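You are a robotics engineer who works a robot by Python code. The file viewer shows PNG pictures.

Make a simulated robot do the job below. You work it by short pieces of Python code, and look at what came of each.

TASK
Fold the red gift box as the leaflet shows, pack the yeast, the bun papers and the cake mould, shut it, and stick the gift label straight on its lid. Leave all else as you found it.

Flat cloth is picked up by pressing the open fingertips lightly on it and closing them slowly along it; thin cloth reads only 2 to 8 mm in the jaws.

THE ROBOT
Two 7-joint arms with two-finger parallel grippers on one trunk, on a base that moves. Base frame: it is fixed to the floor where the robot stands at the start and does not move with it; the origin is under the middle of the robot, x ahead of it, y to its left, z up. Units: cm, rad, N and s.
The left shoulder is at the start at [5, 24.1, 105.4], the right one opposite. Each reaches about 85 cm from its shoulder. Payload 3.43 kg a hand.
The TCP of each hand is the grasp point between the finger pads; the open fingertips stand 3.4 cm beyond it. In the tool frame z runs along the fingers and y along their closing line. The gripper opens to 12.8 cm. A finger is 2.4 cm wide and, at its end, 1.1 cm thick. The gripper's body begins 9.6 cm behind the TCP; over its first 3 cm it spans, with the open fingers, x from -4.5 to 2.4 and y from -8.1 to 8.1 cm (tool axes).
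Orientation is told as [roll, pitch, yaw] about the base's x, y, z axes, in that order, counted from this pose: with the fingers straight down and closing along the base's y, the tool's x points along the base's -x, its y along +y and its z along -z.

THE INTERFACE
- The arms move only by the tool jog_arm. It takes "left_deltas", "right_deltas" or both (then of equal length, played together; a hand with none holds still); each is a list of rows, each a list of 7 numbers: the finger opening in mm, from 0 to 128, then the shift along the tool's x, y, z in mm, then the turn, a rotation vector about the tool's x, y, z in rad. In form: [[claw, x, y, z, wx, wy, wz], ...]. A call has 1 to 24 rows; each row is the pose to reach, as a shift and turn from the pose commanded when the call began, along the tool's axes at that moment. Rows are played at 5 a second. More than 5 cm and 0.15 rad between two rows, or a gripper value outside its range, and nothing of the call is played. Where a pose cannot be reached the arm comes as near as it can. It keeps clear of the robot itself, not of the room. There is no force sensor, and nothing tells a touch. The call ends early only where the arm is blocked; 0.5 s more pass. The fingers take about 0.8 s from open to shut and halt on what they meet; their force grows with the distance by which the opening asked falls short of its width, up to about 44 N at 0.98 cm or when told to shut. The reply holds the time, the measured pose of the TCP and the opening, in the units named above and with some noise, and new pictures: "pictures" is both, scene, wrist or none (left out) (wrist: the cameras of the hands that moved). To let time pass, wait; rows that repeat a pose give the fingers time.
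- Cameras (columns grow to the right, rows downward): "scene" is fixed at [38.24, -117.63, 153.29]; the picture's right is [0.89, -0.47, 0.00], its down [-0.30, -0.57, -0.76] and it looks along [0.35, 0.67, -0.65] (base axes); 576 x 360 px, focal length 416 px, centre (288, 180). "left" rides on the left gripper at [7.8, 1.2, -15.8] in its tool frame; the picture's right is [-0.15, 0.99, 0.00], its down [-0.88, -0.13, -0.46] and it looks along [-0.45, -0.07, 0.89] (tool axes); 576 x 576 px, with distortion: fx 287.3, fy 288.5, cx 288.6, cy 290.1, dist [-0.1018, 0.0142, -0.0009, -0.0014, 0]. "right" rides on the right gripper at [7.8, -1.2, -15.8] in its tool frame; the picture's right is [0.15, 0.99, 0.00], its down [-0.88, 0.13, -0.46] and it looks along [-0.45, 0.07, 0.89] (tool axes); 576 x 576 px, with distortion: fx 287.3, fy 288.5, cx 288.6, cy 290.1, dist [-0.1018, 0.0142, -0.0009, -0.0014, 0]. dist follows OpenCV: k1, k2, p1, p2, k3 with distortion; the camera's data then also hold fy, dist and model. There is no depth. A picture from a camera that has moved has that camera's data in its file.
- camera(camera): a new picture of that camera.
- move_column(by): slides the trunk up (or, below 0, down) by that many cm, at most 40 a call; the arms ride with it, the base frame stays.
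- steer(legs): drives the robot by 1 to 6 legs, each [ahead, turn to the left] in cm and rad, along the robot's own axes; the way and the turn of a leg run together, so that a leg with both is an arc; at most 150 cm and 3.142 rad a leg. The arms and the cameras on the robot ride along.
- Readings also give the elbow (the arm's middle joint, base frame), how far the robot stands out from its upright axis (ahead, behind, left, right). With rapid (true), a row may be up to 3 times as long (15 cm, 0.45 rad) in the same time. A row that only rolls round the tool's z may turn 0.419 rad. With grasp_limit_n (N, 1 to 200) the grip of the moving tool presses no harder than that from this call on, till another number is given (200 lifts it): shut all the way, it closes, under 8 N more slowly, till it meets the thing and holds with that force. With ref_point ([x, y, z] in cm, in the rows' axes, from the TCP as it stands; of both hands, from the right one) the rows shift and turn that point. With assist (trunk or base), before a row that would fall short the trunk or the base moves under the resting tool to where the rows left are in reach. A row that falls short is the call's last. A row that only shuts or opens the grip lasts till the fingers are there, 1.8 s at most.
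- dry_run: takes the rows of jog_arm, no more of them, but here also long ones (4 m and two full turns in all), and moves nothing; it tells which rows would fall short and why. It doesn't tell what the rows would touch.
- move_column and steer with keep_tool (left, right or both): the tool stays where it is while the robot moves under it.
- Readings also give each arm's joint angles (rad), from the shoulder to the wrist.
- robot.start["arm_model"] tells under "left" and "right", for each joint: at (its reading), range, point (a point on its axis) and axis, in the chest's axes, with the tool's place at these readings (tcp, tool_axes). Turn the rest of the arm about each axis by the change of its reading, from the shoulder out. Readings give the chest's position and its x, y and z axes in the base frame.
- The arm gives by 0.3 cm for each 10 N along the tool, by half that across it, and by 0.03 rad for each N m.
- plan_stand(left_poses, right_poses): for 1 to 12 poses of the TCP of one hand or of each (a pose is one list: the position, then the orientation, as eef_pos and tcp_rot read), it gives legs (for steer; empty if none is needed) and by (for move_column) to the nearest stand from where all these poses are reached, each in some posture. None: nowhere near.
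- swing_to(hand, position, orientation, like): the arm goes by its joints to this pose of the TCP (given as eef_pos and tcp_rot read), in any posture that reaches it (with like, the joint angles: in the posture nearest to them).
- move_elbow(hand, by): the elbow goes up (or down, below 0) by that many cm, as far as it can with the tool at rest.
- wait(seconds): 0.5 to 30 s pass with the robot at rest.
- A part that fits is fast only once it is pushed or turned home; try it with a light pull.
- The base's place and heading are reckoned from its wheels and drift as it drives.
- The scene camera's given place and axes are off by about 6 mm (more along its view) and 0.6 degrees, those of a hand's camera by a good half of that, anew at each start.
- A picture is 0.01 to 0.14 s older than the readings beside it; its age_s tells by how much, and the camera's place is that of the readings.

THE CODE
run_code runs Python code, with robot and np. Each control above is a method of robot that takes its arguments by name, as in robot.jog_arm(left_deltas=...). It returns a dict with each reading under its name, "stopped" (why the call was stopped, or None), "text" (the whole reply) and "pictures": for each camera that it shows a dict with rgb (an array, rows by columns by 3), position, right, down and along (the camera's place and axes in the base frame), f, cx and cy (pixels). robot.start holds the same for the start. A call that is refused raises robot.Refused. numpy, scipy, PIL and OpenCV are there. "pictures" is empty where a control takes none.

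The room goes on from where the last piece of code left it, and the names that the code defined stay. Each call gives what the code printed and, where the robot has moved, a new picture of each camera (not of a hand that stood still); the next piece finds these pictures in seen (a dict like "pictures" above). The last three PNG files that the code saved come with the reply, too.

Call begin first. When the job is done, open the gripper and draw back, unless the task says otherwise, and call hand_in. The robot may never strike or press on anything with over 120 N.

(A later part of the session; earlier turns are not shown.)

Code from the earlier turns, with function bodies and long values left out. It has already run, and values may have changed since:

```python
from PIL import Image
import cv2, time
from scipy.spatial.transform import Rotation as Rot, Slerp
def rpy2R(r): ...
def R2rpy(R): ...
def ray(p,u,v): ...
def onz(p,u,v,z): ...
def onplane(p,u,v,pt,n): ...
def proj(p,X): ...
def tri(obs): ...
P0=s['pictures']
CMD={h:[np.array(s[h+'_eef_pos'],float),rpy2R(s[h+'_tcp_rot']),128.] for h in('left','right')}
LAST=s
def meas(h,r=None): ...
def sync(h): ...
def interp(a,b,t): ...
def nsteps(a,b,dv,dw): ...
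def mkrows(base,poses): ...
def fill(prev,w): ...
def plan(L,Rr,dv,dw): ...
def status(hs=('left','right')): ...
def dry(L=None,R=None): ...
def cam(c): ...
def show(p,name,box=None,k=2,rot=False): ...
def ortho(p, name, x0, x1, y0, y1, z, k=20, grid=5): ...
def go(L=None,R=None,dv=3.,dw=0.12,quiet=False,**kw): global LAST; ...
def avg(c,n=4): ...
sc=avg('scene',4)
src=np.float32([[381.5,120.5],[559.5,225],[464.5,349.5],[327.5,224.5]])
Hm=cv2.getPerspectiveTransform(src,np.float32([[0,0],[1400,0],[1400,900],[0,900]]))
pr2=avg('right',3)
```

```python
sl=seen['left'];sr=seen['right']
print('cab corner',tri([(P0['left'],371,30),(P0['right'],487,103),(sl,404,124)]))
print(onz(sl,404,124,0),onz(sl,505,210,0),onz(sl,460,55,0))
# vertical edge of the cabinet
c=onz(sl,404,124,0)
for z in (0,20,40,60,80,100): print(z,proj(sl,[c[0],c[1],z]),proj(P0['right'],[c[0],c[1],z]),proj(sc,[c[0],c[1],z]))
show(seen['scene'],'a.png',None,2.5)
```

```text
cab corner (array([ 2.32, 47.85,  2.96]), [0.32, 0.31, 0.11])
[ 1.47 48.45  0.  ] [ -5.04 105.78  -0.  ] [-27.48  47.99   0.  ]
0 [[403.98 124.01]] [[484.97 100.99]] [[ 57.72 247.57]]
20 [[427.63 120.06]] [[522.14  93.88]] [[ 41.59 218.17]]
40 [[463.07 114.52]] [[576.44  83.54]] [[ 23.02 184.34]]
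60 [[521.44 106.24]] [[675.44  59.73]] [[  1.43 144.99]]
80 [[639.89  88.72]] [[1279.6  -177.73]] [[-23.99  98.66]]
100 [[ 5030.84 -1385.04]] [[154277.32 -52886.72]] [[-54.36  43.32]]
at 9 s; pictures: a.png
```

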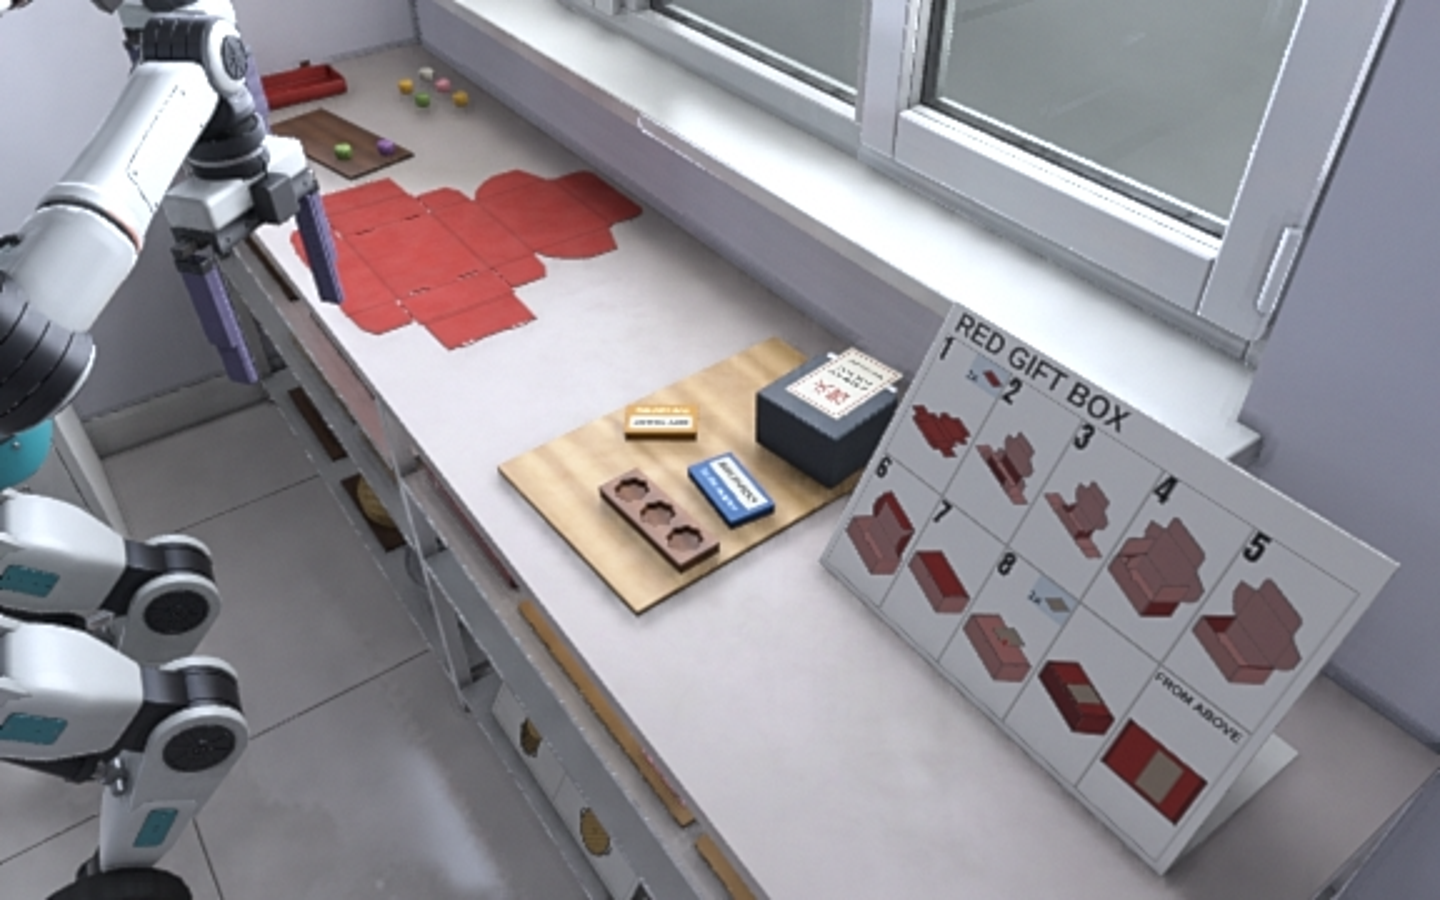

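```python
r=robot.steer(legs=[[0,0.13],[13,0]]);LAST=r
print(r['text'])
A=0.125;ZT=74.0
RW=Rot.from_euler('z',-A).as_matrix()
def toW(p): return RW@np.array(p,float)-[0,0,ZT]
def toB(p): return RW.T@(np.array(p,float)+[0,0,ZT])
def meas(h,r=None):
    r=r or LAST
    return toW(r[h+'_eef_pos']),RW@rpy2R(r[h+'_tcp_rot'])
def picW(p):
    q=dict(p);q['position']=toW(p['position'])
    for k in('right','down','along'): q[k]=RW@np.array(p[k])
    return q
def cam(c):
    return picW(robot.camera(camera=c)['pictures'][c])
sync('left');sync('right');status()
```

```text
clock: 11.2
left_eef_pos: [50.02, 31.49, 99.9]
left_tcp_rot: [0.005, 0.004, 0.926]
left_gripper_width: 12.81
left_joint angles: [2.098, 0.935, -1.63, 1.864, -1.154, 1.827, -1.365]
left_elbow: [29.48, 51.79, 115.45]
right_eef_pos: [55.95, -18.33, 99.98]
right_tcp_rot: [0.002, 0.005, -0.68]
right_gripper_width: 12.78
right_joint angles: [2.086, 0.948, -1.607, 1.881, -1.159, 1.831, -1.353]
right_elbow: [41.26, -42.98, 114.87]
trunk travel left (down, up): [-22.4, 17.7]
robot x, y, heading: [13.32, 1.31, 0.121]
stands out: [47.0, 28.0, 54.2, 54.4]
chest position: [13.46, 1.76, 105.31]
chest axes: [[0.9924, 0.1232, -0.0023], [-0.1232, 0.9924, 0.0], [0.0023, 0.0003, 1.0]]
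left pos [53.56 25.01 25.9 ] rpy [0.005, 0.004, 0.801] w 12.81 err [0. 0. 0.] rerr [0.0, 0.0, 0.0] q [2.1, 0.94, -1.63, 1.86, -1.15, 1.83, -1.36]
right pos [ 53.23 -25.16  25.98] rpy [0.002, 0.005, -0.805] w 12.78 err [0. 0. 0.] rerr [0.0, 0.0, 0.0] q [2.09, 0.95, -1.61, 1.88, -1.16, 1.83, -1.35]
at 11 s; pictures: scene, right, left
```

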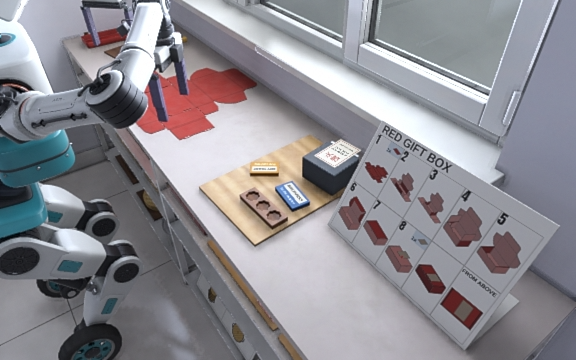

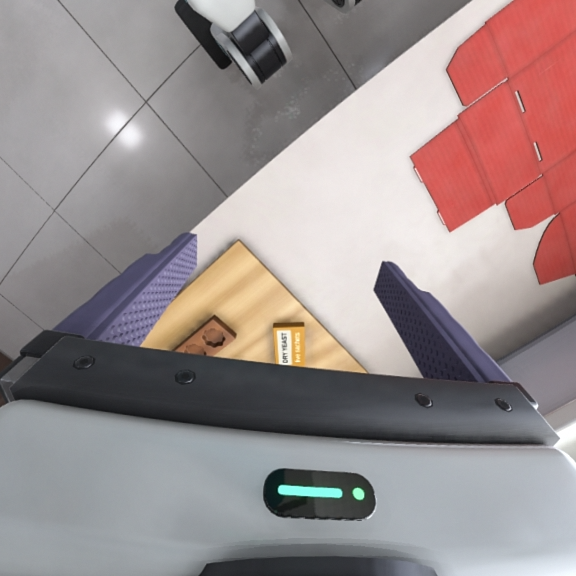

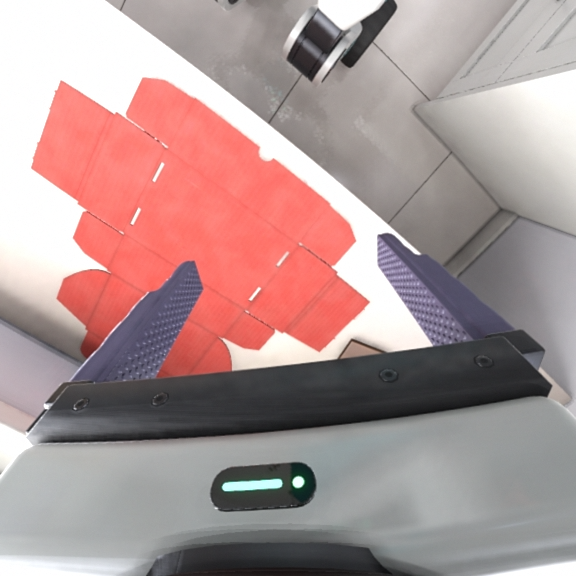

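```python
def RR(yaw=0,pitch=0,roll=0): return rpy2R([roll,pitch,yaw])
go(R=[([58,-18,12],RR(-np.pi/2),0),([58,-18,5.0],)],L=[([58,22,22],RR(np.pi/2))])
def probe(h,z0,z1,dz=0.15,thr=0.15):
    p=CMD[h][0].copy();k={'left':'L','right':'R'}[h];e0=None
    for z in np.arange(z0,z1,-dz):
        p[2]=z;go(**{k:[(p.copy(),)]},quiet=True);m=meas(h)[0];e=m[2]-z
        if e0 is None: e0=e
        print('%.2f %.2f %.2f'%(z,m[2],e),end=' | ')
        if e-e0>thr: break
probe('right',4.6,2.6)
```

```text
left pos [57.77 22.19 22.22] rpy [-0.003, -0.002, 1.571] w 12.81 err [-0.23  0.19  0.22] rerr [0.002, -0.003, 0.0] q [2.06, 0.8, -1.74, 1.75, -1.21, 1.69, -0.63]
right pos [ 57.56 -17.98   4.87] rpy [0.002, 0.0, -1.572] w 0.02 err [-0.44  0.02 -0.13] rerr [-0.0, -0.002, -0.001] q [1.75, 0.72, -1.88, 1.85, -1.49, 1.35, -0.47]
4.60 4.49 -0.11 | 4.45 4.39 -0.06 | 4.30 4.35 0.05 |
at 15 s; pictures: scene, right, left
```

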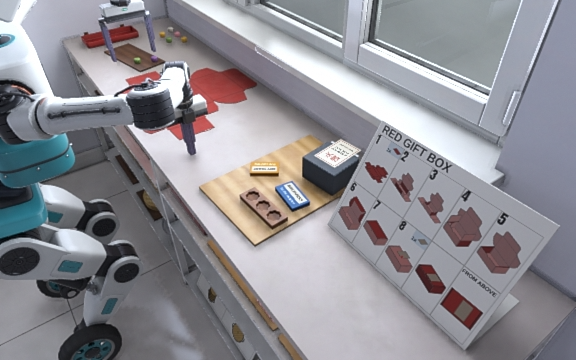

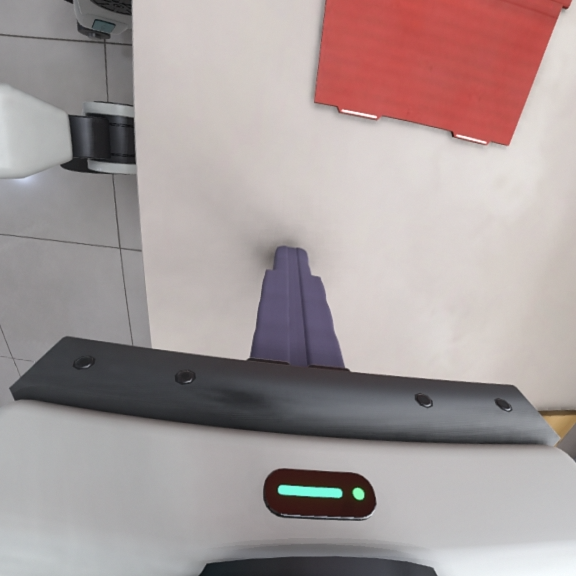

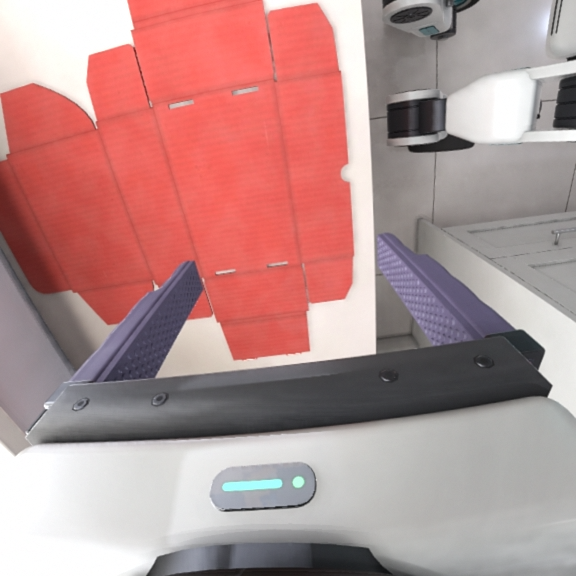

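```python
r=robot.camera(camera='right');print(r.keys());print(r['text'])
for i in range(5):
    r=robot.wait(seconds=0.5);print(meas('right',r)[0],meas('left',r)[0],r['chest position'],r['chest axes'][2])
```

```text
dict_keys(['stopped', 'text', 'taken', 'pictures'])
taken
[ 57.86 -18.06   4.34] [57.77 22.2  22.21] [13.02, 1.72, 105.05] [0.0, 0.0, 1.0]
[ 57.86 -18.06   4.35] [57.77 22.19 22.21] [13.02, 1.72, 105.05] [0.0, 0.0, 1.0]
[ 57.87 -18.07   4.35] [57.77 22.19 22.21] [13.02, 1.72, 105.05] [0.0, 0.0, 1.0]
[ 57.87 -18.07   4.35] [57.77 22.2  22.21] [13.02, 1.72, 105.05] [0.0, 0.0, 1.0]
[ 57.86 -18.06   4.35] [57.77 22.2  22.21] [13.02, 1.72, 105.05] [0.0, 0.0, 1.0]
at 18 s; pictures: scene
```

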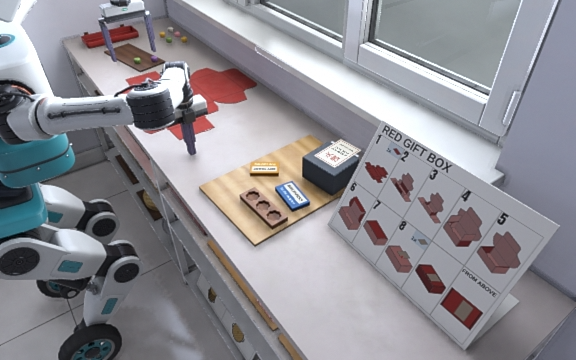

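```python
probe('right',4.15,2.8,0.15,0.3)
status()
```

```text
4.15 4.21 0.06 | 4.00 3.98 -0.02 | 3.85 3.89 0.04 | 3.70 3.74 0.04 | 3.55 3.50 -0.05 | 3.40 3.35 -0.05 | 3.25 3.35 0.10 | 3.10 3.35 0.25 | 2.95 3.35 0.40 | left pos [57.72 22.22 22.22] rpy [-0.003, -0.002, 1.571] w 12.81 err [-0.28  0.22  0.22] rerr [0.002, -0.003, 0.0] q [2.06, 0.8, -1.74, 1.75, -1.21, 1.69, -0.63]
right pos [ 57.8  -17.88   3.35] rpy [0.003, 0.002, -1.571] w 0.02 err [-0.2   0.12  0.4 ] rerr [0.002, -0.003, -0.0] q [1.72, 0.72, -1.89, 1.84, -1.52, 1.32, -0.47]
at 22 s; pictures: scene, right
```

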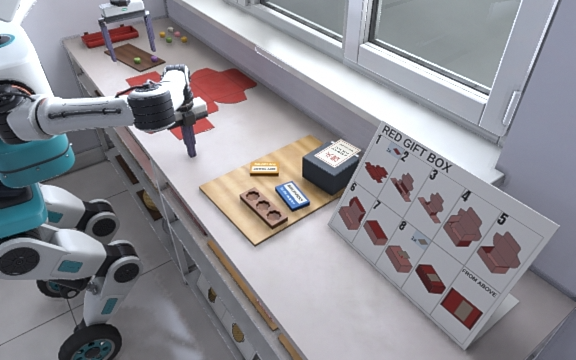

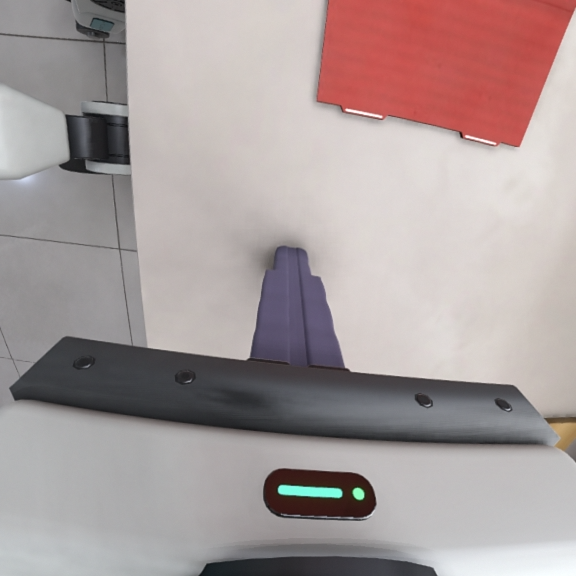

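```python
go(R=[([58,-18,12],)])
ZT=73.95
sync('right');sync('left')
go(L=[([62,24,16],RR(np.pi/2))],R=[([60,-8,12],RR(-np.pi/2),128)])
pl=avg('left',3);pr=avg('right',3)
ortho(pl,'a.png',45,102,-12,52,0.15,k=20)
ortho(pr,'b.png',45,85,-15,20,0.15,k=30)
```

```text
right pos [ 57.67 -18.11  12.04] rpy [0.004, 0.002, -1.571] w 0.02 err [-0.33 -0.11  0.04] rerr [0.002, -0.004, -0.0] q [1.86, 0.74, -1.79, 1.85, -1.38, 1.49, -0.5]
left pos [62.06 23.64 15.94] rpy [0.0, 0.003, 1.571] w 12.81 err [ 0.06 -0.36 -0.06] rerr [-0.003, -0.0, 0.0] q [1.91, 0.78, -1.79, 1.64, -1.33, 1.58, -0.74]
right pos [59.9  -8.   11.88] rpy [-0.002, -0.003, -1.572] w 12.8 err [-0.1  -0.   -0.12] rerr [-0.003, 0.002, -0.001] q [1.81, 0.41, -1.76, 1.62, -1.35, 1.48, -0.4]
at 25 s; pictures: scene, right, left, a.png, b.png
```

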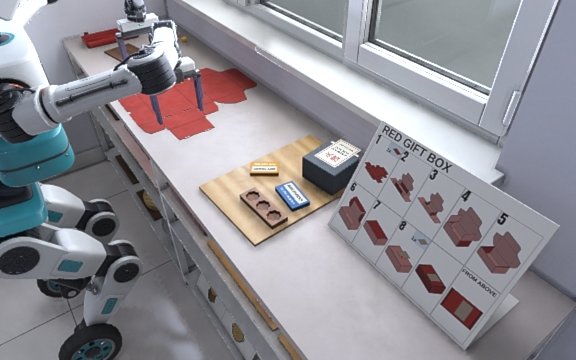

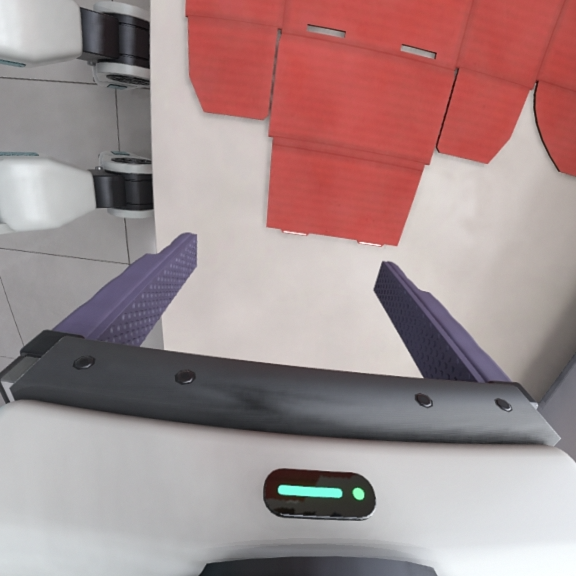

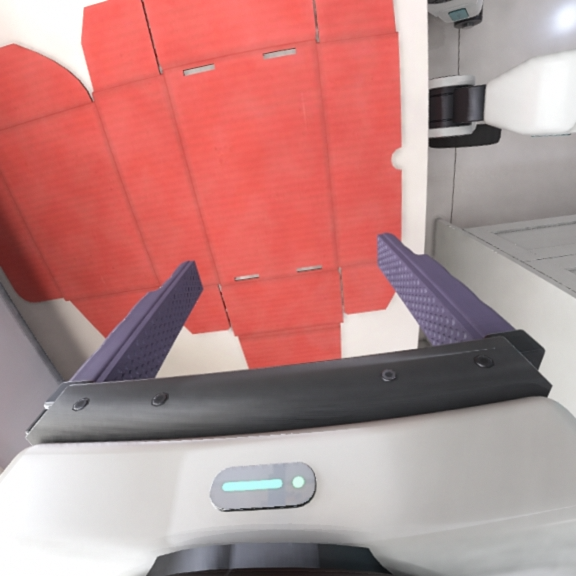

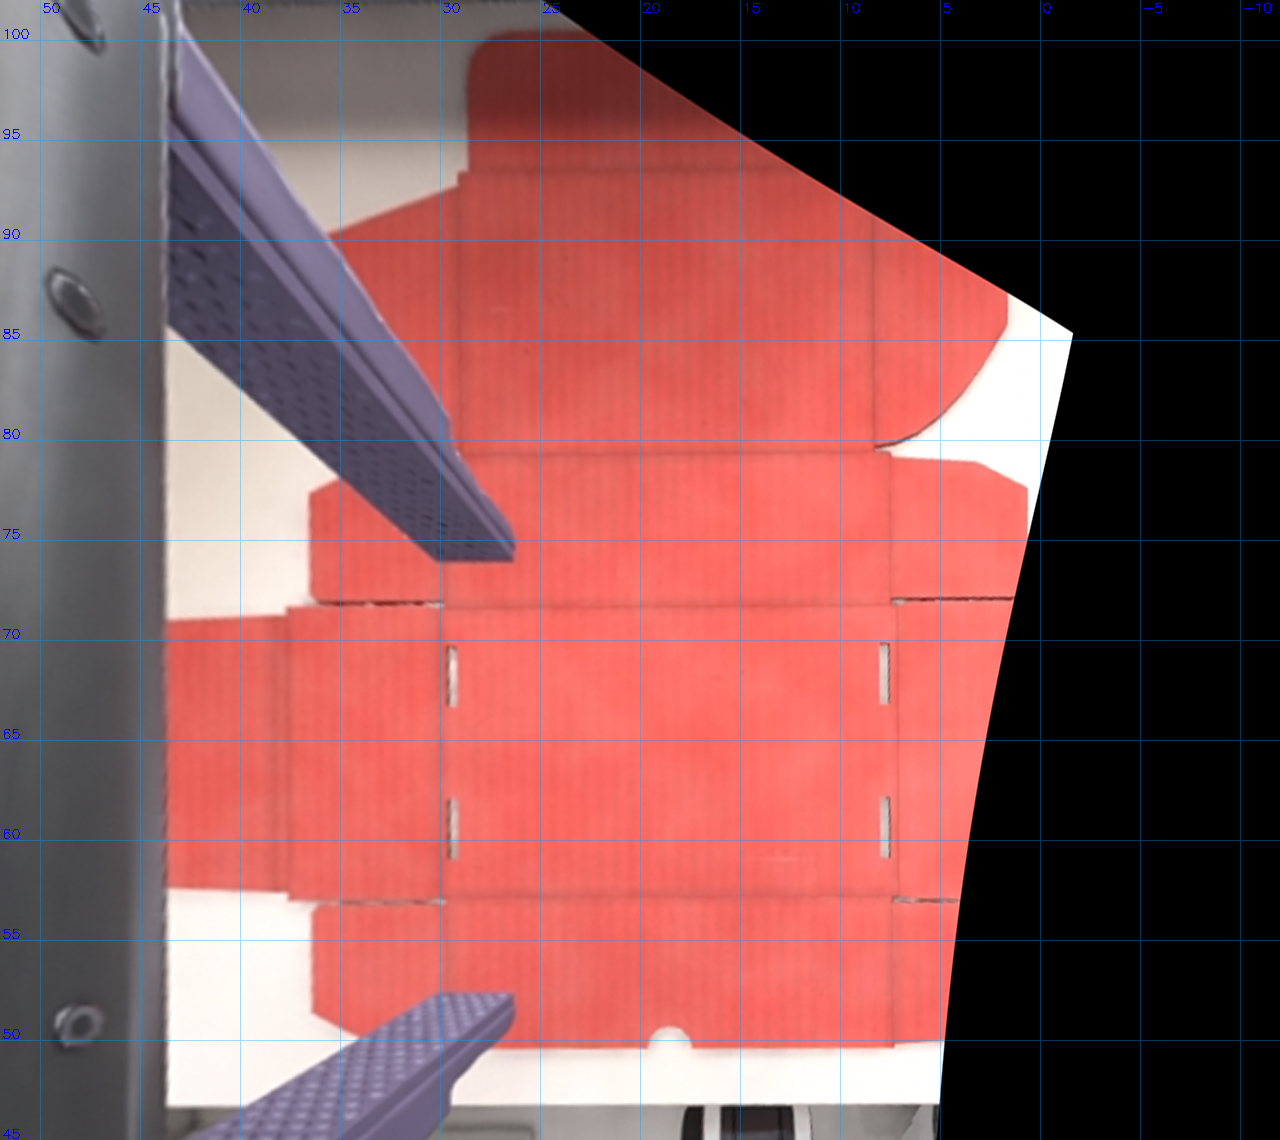

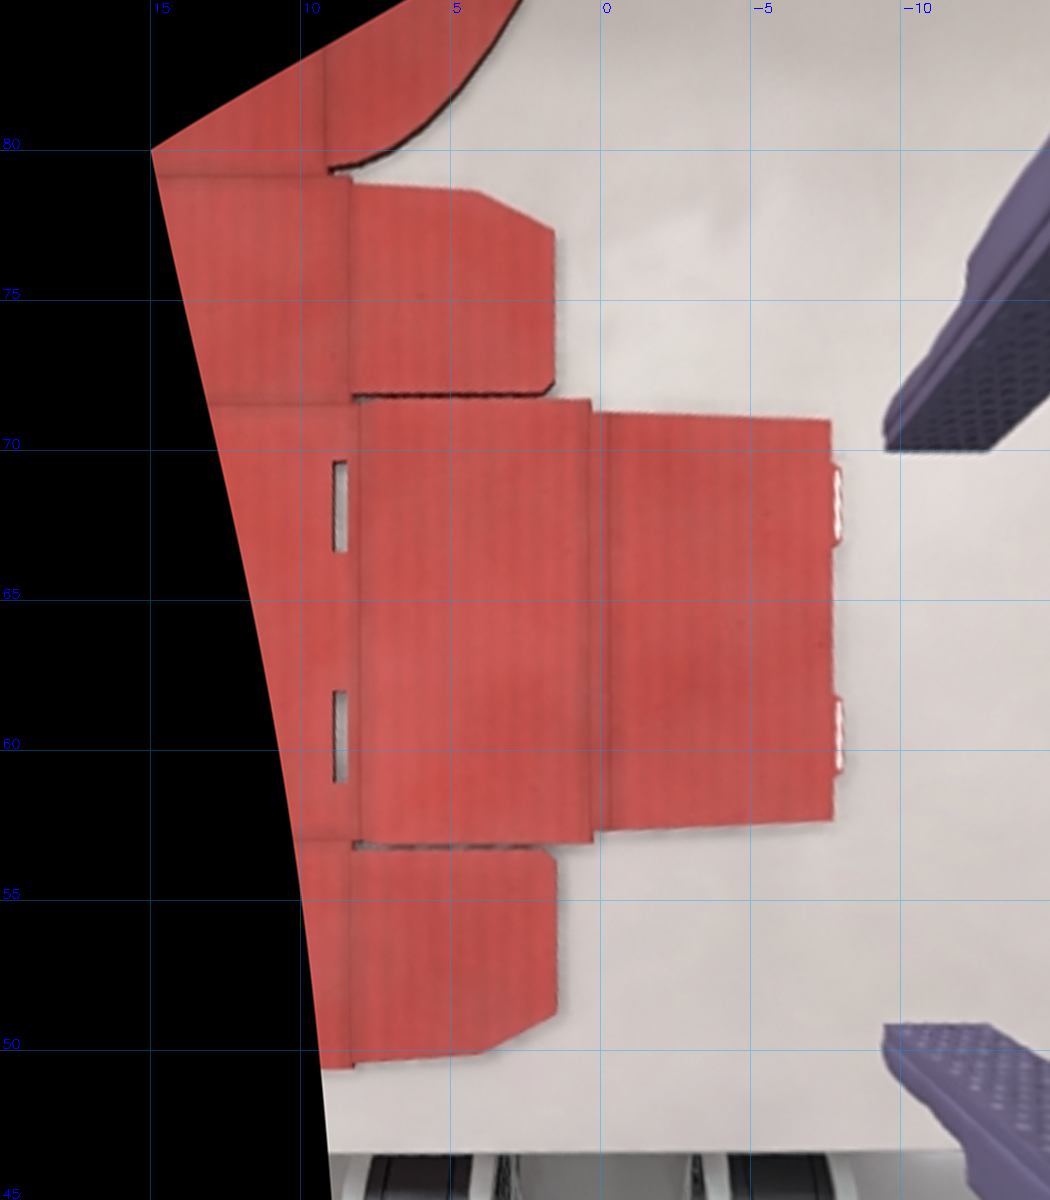

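```python
SL=np.array([[60.55,7.9,0.1],[68.2,7.9,0.1],[60.55,29.6,0.1],[68.2,29.6,0.1]])
def slots(p):
    im=p['rgb'].astype(float);red=(im[...,0]-im[...,1])/(im[...,0]+im[...,1]+1)
    out=[]
    for i,X in enumerate(SL):
        if (X-p['position'])@p['along']<5: continue
        k=30;o=ortho(p,None,X[0]-3,X[0]+3,X[1]-1.8,X[1]+1.8,0.1,k=k,grid=0).astype(float)
        uv=proj(p,X)[0]
        if not(10<uv[0]<566 and 10<uv[1]<335): continue
        rd=(o[...,0]-o[...,1])/(o[...,0]+o[...,1]+1);m0=np.median(rd)
        if m0<0.15: continue
        n,lab,st,ce=cv2.connectedComponentsWithStats((rd<m0*0.6).astype(np.uint8))
        for j in range(1,n):
            if 2.5*k<st[j,3]<3.5*k and 0.2*k<st[j,2]<0.9*k and st[j,0]>0 and st[j,1]>0:
                c=np.array([X[0]+3-(ce[j,1]+.5)/k,X[1]+1.8-(ce[j,0]+.5)/k,0.1]);out.append((i,proj(p,c)[0],c))
    return out
OBS=[]
def rec(h):
    global LAST
    LAST=robot.wait(seconds=0.5);p=cam(h);o=slots(p);OBS.append((h,p,meas(h),o));print(h,[(i,c[:2]) for i,_,c in o])
pi=np.pi
go(R=[([52,-25,22],)],quiet=True)
for pos,R in [([62,20,14],RR(pi/2)),([64,18,16],RR(0.3)),([62,18,10],RR(pi*0.8)),([62,18,16],RR(pi)),([62,14,14],RR(1.3*pi)),([62,12,10],RR(1.5*pi)),([64,20,22],RR(1.5*pi))]:
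    go(L=[(pos,R)],quiet=True);rec('left')
```

```text
left [(0, array([60.57,  7.75])), (1, array([68.23,  7.78])), (2, array([60.53, 29.31])), (3, array([68.14, 29.35]))]
left [(0, array([60.19,  7.82])), (1, array([67.85,  7.87])), (2, array([60.09, 29.46]))]
left [(0, array([60.61,  7.95])), (1, array([68.3 ,  7.99])), (2, array([60.56, 29.59]))]
left [(0, array([60.76,  8.33])), (1, array([68.36,  8.35])), (3, array([68.23, 29.96]))]
left [(0, array([60.47,  8.5 ])), (1, array([68.11,  8.55])), (2, array([60.28, 30.16])), (3, array([67.93, 30.22]))]
left [(0, array([60.34,  8.53])), (1, array([67.99,  8.58]))]
left [(0, array([60.4 ,  8.63])), (1, array([68.08,  8.67])), (2, array([60.23, 30.11])), (3, array([67.81, 30.15]))]
at 44 s; pictures: scene, right, left
```

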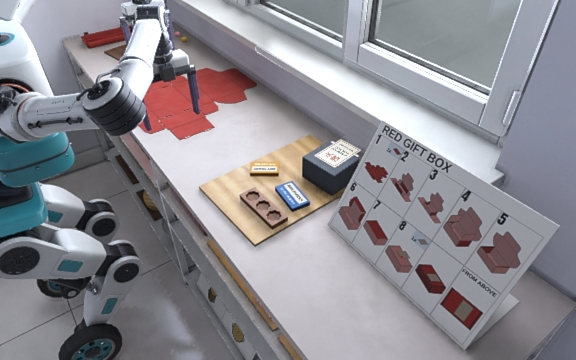

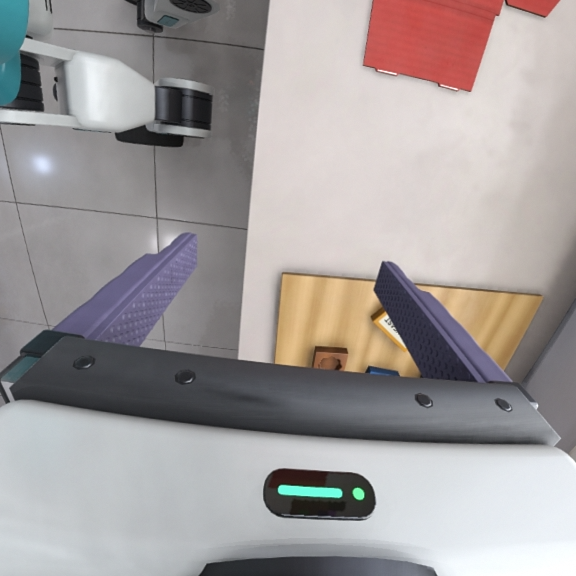

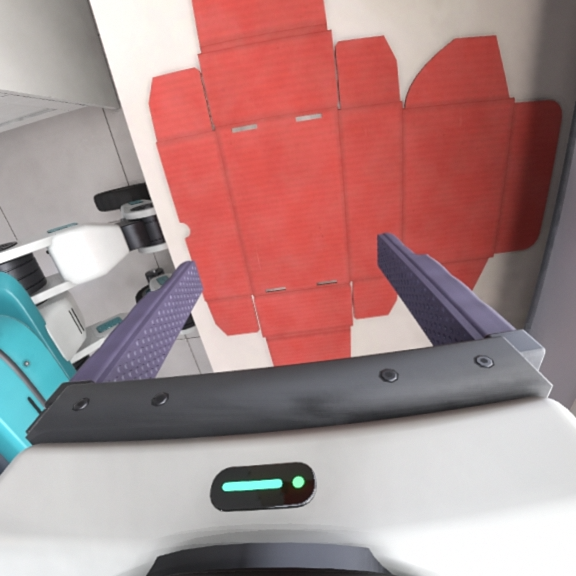

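```python
PLv=cam('left')
go(L=[([56,42,24],)],quiet=True)
for pos,R in [([62,8,14],RR(-pi/2)),([62,16,14],RR(-pi/2)),([63,15,14],RR(-0.6)),([62,16,10],RR(-pi*0.8)),([62,16,16],RR(-pi)),([62,16,14],RR(-1.3*pi)),([62,14,10],RR(-1.5*pi)),([62,16,20],RR(-1.5*pi))]:
    go(R=[(pos,R)],quiet=True);rec('right')
from scipy.optimize import least_squares
def corr(p,d):
    q=dict(p);M=np.stack([p['right'],p['down'],p['along']],1);M2=M@Rot.from_rotvec(d[3:]).as_matrix()
    q['position']=p['position']+M@d[:3];q['right'],q['down'],q['along']=M2.T
    return q
def res(x):
    D={'left':x[:6],'right':x[6:12]};S=np.c_[x[12:20].reshape(4,2),np.full(4,0.1)];o=[]
    for h,p,m,ob in OBS:
        q=corr(p,D[h])
        for i,uv,c in ob: o+=list(proj(q,S[i])[0]-uv)
    return np.r_[o,x[:3]/0.5,x[6:9]/0.5,x[3:6]/0.01,x[9:12]/0.01]
x0=np.r_[np.zeros(12),SL[:,:2].ravel()];f=least_squares(res,x0)
print(np.std(res(x0)),np.std(f.fun));print(np.round(f.x,4).tolist())
```

```text
right [(0, array([60.3 ,  8.35])), (1, array([68.01,  8.4 ]))]
NOTE ["right hand out of reach, approached as far as the arm can: row 2 (row 2: the arm would meet the robot's body; short by 0.9 cm and 0.0 rad)"]
STOPPED None
right pos [61.96 12.59 13.95] rpy [-0.002, -0.002, -1.572] w 12.8 err [-0.04 -3.41 -0.05] rerr [-0.002, 0.002, -0.001] q [1.79, -0.3, -1.72, 0.82, -1.27, 1.56, -0.47]
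Traceback (most recent call last):
  File "code17", line 5, in <module>
    go(R=[(pos,R)],quiet=True);rec('right')
    ~~^^^^^^^^^^^^^^^^^^^^^^^^
  File "code6", line 14, in go
    raise RuntimeError('stopped')
RuntimeError: stopped
at 50 s; pictures: scene, right, left
```

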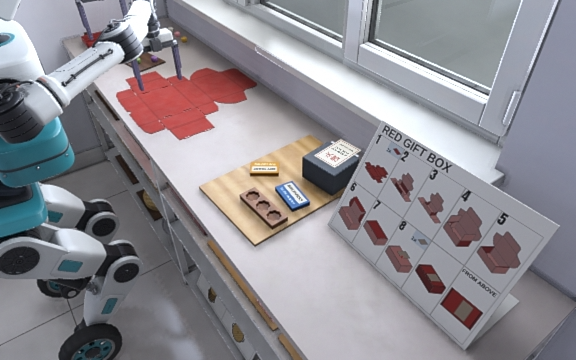

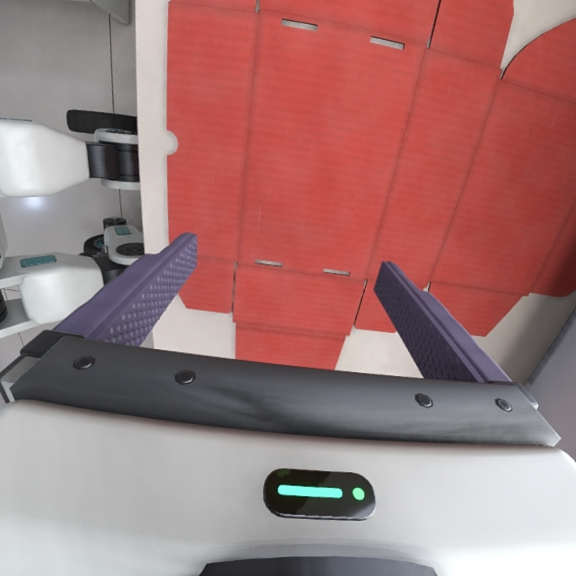

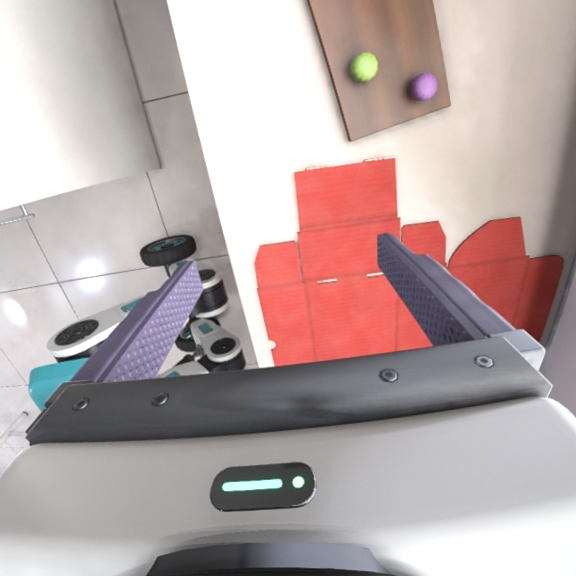

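```python
rec('right')
for pos,R in [([62,10,14],RR(-0.6)),([62,10,10],RR(-pi*0.8)),([62,10,16],RR(-pi)),([62,10,14],RR(-1.3*pi)),([62,10,10],RR(-1.5*pi)),([62,10,20],RR(-1.5*pi))]:
    go(R=[(pos,R)],quiet=True);rec('right')
from scipy.optimize import least_squares
def corr(p,d):
    q=dict(p);M=np.stack([p['right'],p['down'],p['along']],1);M2=M@Rot.from_rotvec(d[3:]).as_matrix()
    q['position']=p['position']+M@d[:3];q['right'],q['down'],q['along']=M2.T
    return q
def res(x):
    D={'left':x[:6],'right':x[6:12]};S=np.c_[x[12:20].reshape(4,2),np.full(4,0.1)];o=[]
    for h,p,m,ob in OBS:
        q=corr(p,D[h])
        for i,uv,c in ob: o+=list(proj(q,S[i])[0]-uv)
    return np.r_[o,x[:3]/0.5,x[6:9]/0.5,x[3:6]/0.01,x[9:12]/0.01]
x0=np.r_[np.zeros(12),SL[:,:2].ravel()];f=least_squares(res,x0)
print(np.std(res(x0)),np.std(f.fun));print(np.round(f.x,4).tolist())
```

```text
right [(0, array([60.22,  8.24])), (1, array([67.84,  8.3 ])), (2, array([60.18, 29.84])), (3, array([67.78, 29.86]))]
right [(0, array([60.26,  8.15])), (1, array([67.95,  8.18])), (2, array([60.19, 29.82])), (3, array([67.8 , 29.84]))]
right [(0, array([60.47,  8.35])), (1, array([68.16,  8.4 ])), (2, array([60.37, 30.19]))]
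right [(0, array([60.6 ,  8.35])), (1, array([68.31,  8.37])), (2, array([60.55, 30.16])), (3, array([68.2 , 30.16]))]
right [(0, array([60.73,  8.04])), (1, array([68.41,  8.07]))]
right [(0, array([60.48,  8.05])), (1, array([68.21,  8.09]))]
right [(0, array([60.69,  8.1 ])), (1, array([68.32,  8.12]))]
2.144124267246328 0.5891656537235418
[-0.0151, -0.1058, 0.3544, -0.0098, 0.0057, 0.0023, -0.1157, 0.1385, 0.5058, 0.003, 0.0085, -0.0, 60.457, 8.1949, 68.0372, 8.2433, 60.3395, 29.5912, 67.8678, 29.6415]
at 66 s; pictures: scene, right
```

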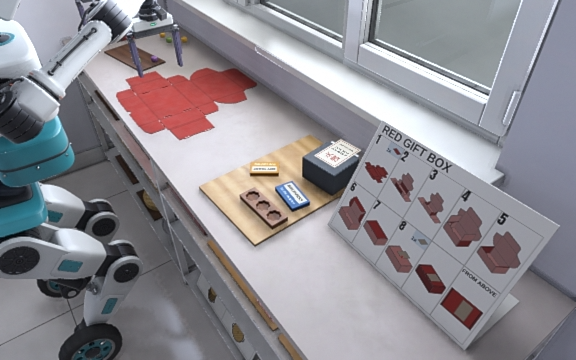

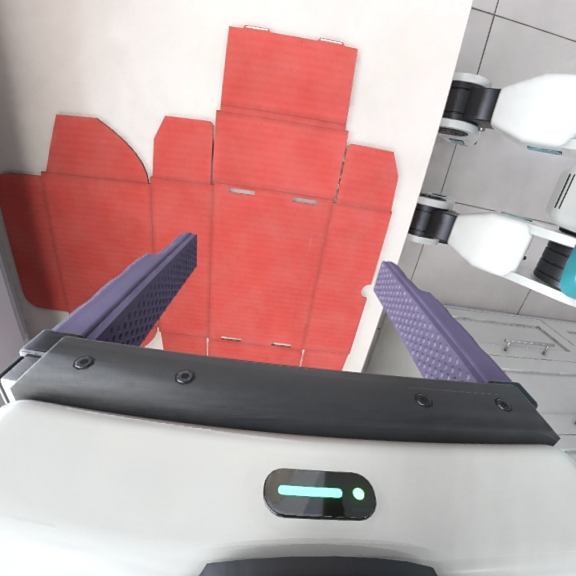

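```python
def res(x):
    D={'left':x[:6],'right':x[6:12]};S=np.c_[x[12:20].reshape(4,2),np.full(4,x[20])];o=[]
    for h,p,m,ob in OBS:
        q=corr(p,D[h])
        for i,uv,c in ob: o+=list(proj(q,S[i])[0]-uv)
    return np.r_[o,x[:3]/0.4,x[6:9]/0.4,x[3:6]/0.01,x[9:12]/0.01]
x0=np.r_[np.zeros(12),SL[:,:2].ravel(),0.1];f=least_squares(res,x0)
print(np.std(f.fun));print(np.round(f.x,4).tolist())
CAL={'left':f.x[:6],'right':f.x[6:12],'scene':np.zeros(6)}
def cam(c):
    return corr(picW(robot.camera(camera=c)['pictures'][c]),CAL[c])
def SE(c): return corr(picW(seen[c]),CAL[c])
pr=avg('right',3)
ortho(pr,'a.png',45,102,-12,25,0.2,k=22)
ortho(corr(PLv,CAL['left']),'b.png',45,102,10,50,0.2,k=22)
show(pr,'c.png',(130,10,420,220),4.5)
```

```text
0.5806105668265553
[-0.0105, 0.0586, 0.0105, -0.0105, 0.0056, 0.0022, -0.1144, 0.3111, 0.1549, 0.0024, 0.0084, -0.0001, 60.4606, 8.2035, 68.0297, 8.2525, 60.3424, 29.5684, 67.8586, 29.6201, 0.5329]
at 66 s; pictures: a.png, b.png, c.png
```

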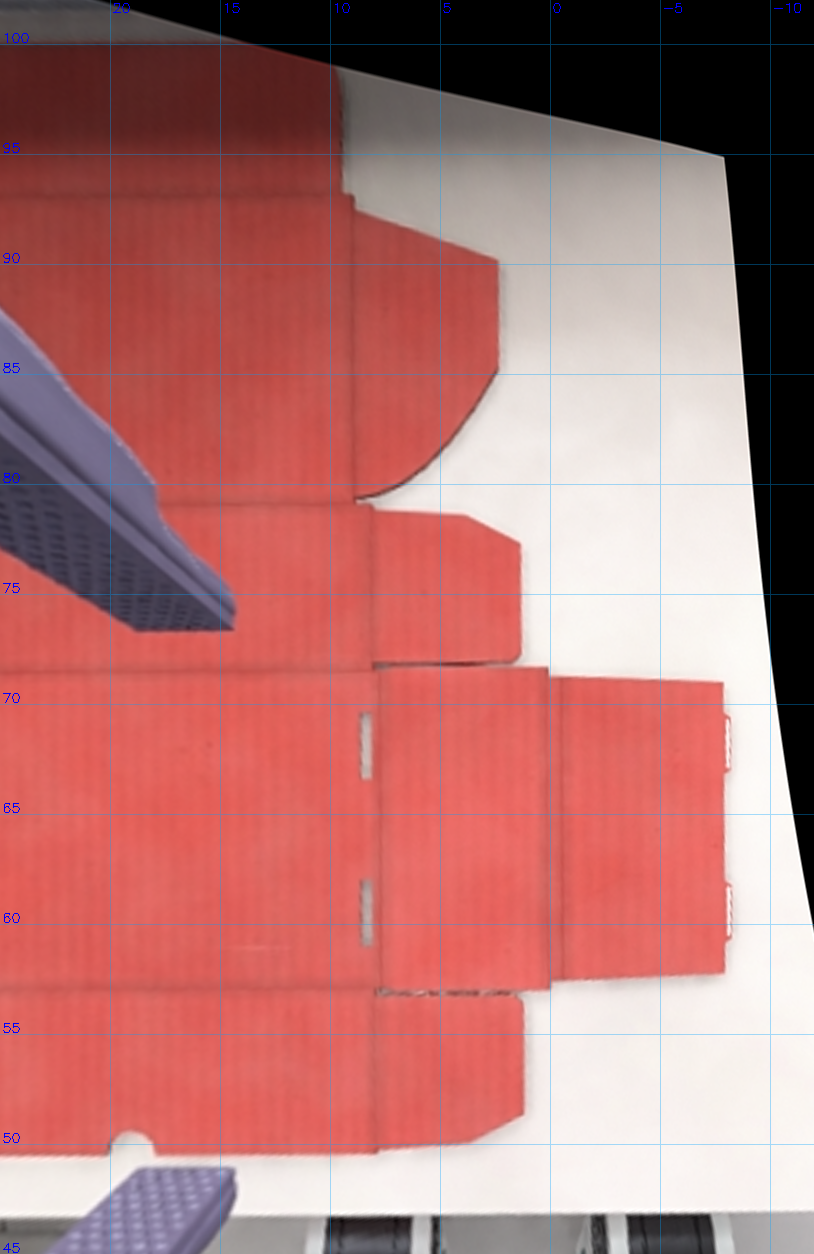

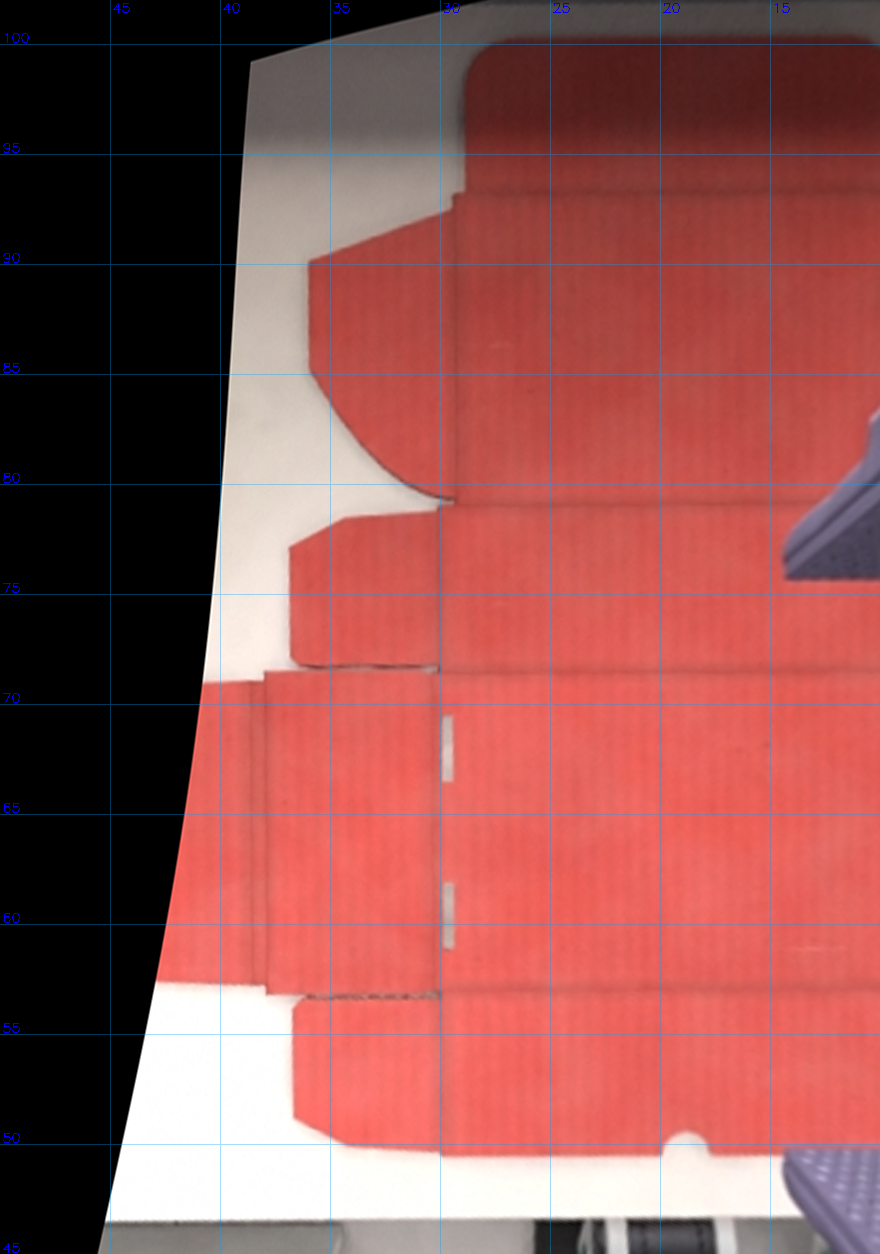

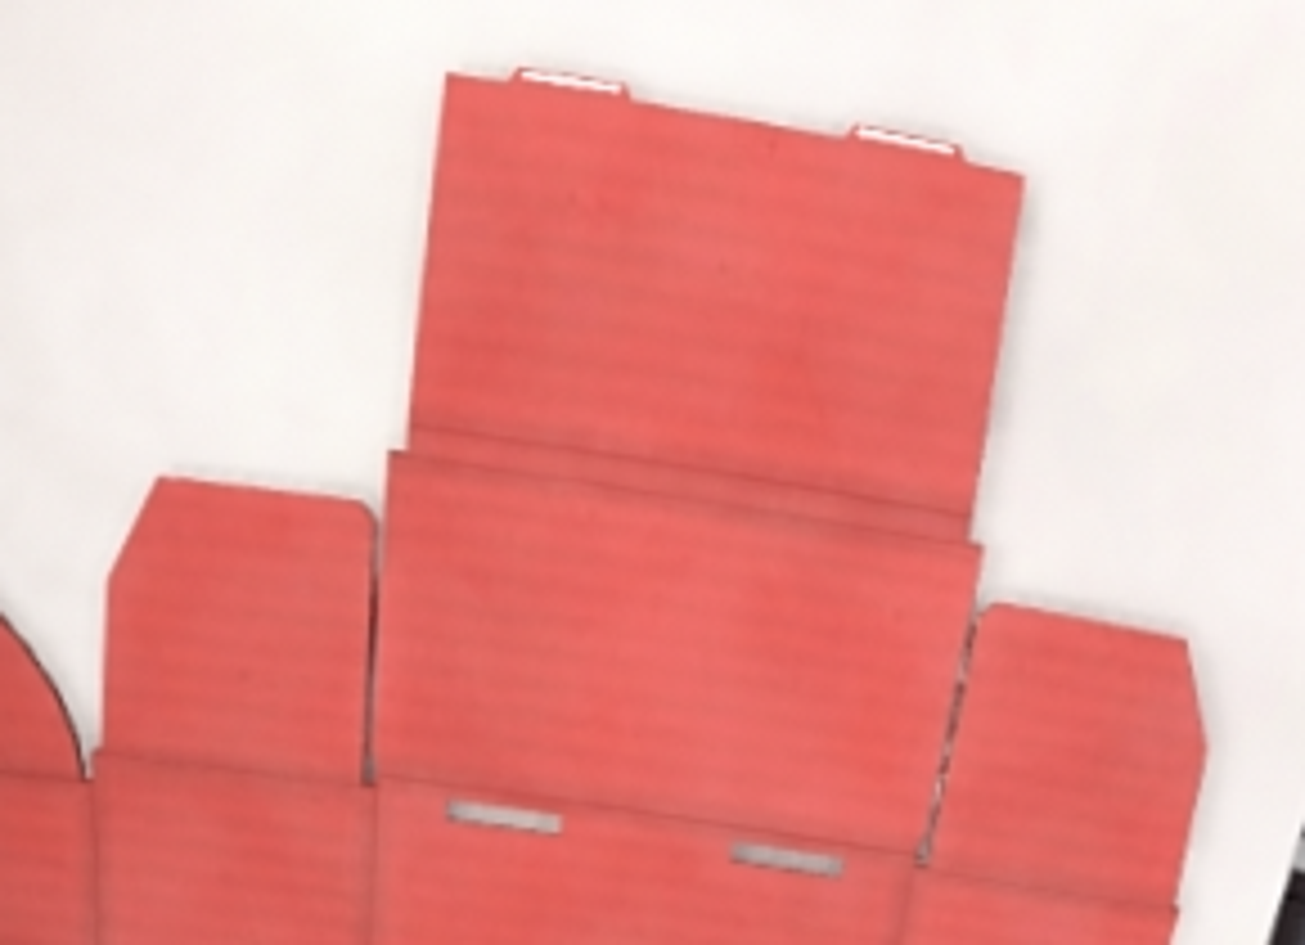

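```python
go(R=[([55,-22,20],RR(-pi))],quiet=True)
go(L=[([62,22,14],RR(pi),110),([66,18.9,5],)])
probe('left',4.4,2.9,0.1,0.3)
status()
```

```text
left pos [66.1  18.4   4.42] rpy [0.008, -0.001, -3.139] w 11.01 err [ 0.1  -0.5  -0.58] rerr [-0.008, 0.001, 0.003] q [1.78, 0.55, -2.0, 1.46, -1.34, 1.27, 0.84]
4.40 4.12 -0.28 | 4.30 4.01 -0.29 | 4.20 4.11 -0.09 | 4.10 3.97 -0.13 | 4.00 3.74 -0.26 | 3.90 3.71 -0.19 | 3.80 3.69 -0.11 | 3.70 3.69 -0.01 | 3.60 3.68 0.08 | left pos [65.96 18.54  3.68] rpy [0.001, 0.0, -3.136] w 10.98 err [-0.04 -0.36  0.08] rerr [-0.001, -0.0, 0.006] q [1.77, 0.55, -2.01, 1.46, -1.35, 1.26, 0.84]
right pos [ 55.18 -22.04  19.76] rpy [0.0, 0.0, 3.141] w 12.8 err [ 0.18 -0.04 -0.24] rerr [-0.0, -0.0, -0.0] q [2.11, 0.85, -1.86, 1.9, -1.2, 1.58, 1.0]
at 77 s; pictures: scene, right, left
```

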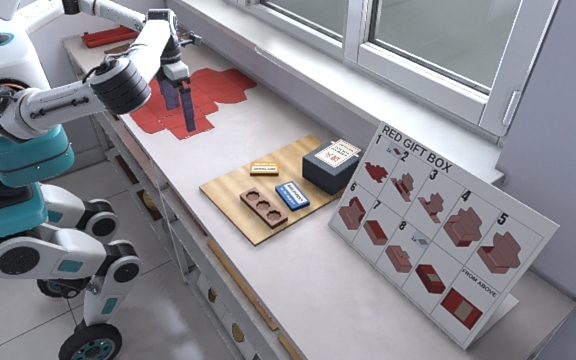

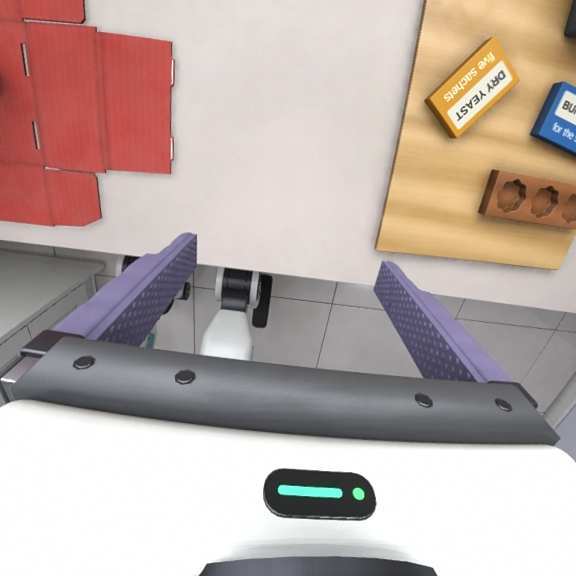

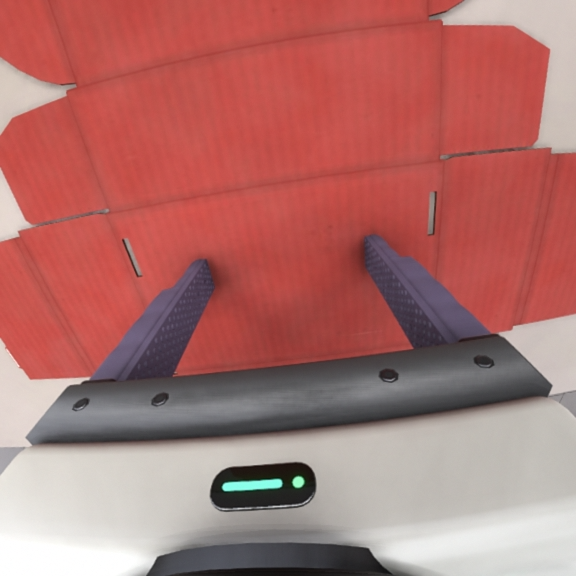

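```python
def res2(x): return res(np.r_[x,0.25])
f2=least_squares(res2,f.x[:20]);print(np.std(f2.fun),np.round(f2.x,3).tolist())
CAL={'left':f2.x[:6],'right':f2.x[6:12],'scene':np.zeros(6)}
go(R=[([55,-26,22],)],quiet=True)
go(L=[([66,18.9,3.7],),([59.7,4.5,3.7],)],dv=1.0)
pl=cam('left');ortho(pl,'a.png',40,85,-26,34,0.3,k=20)
```

```text
0.5873320810029261 [-0.016, -0.041, 0.22, -0.01, 0.006, 0.002, -0.113, 0.19, 0.364, 0.002, 0.008, -0.0, 60.457, 8.195, 68.038, 8.244, 60.34, 29.592, 67.867, 29.642]
left pos [59.61  4.27  3.66] rpy [0.001, 0.0, -3.141] w 11.03 err [-0.09 -0.23 -0.04] rerr [-0.001, -0.0, 0.001] q [1.78, 0.26, -1.98, 1.57, -1.35, 1.23, 1.23]
at 83 s; pictures: scene, right, left, a.png
```

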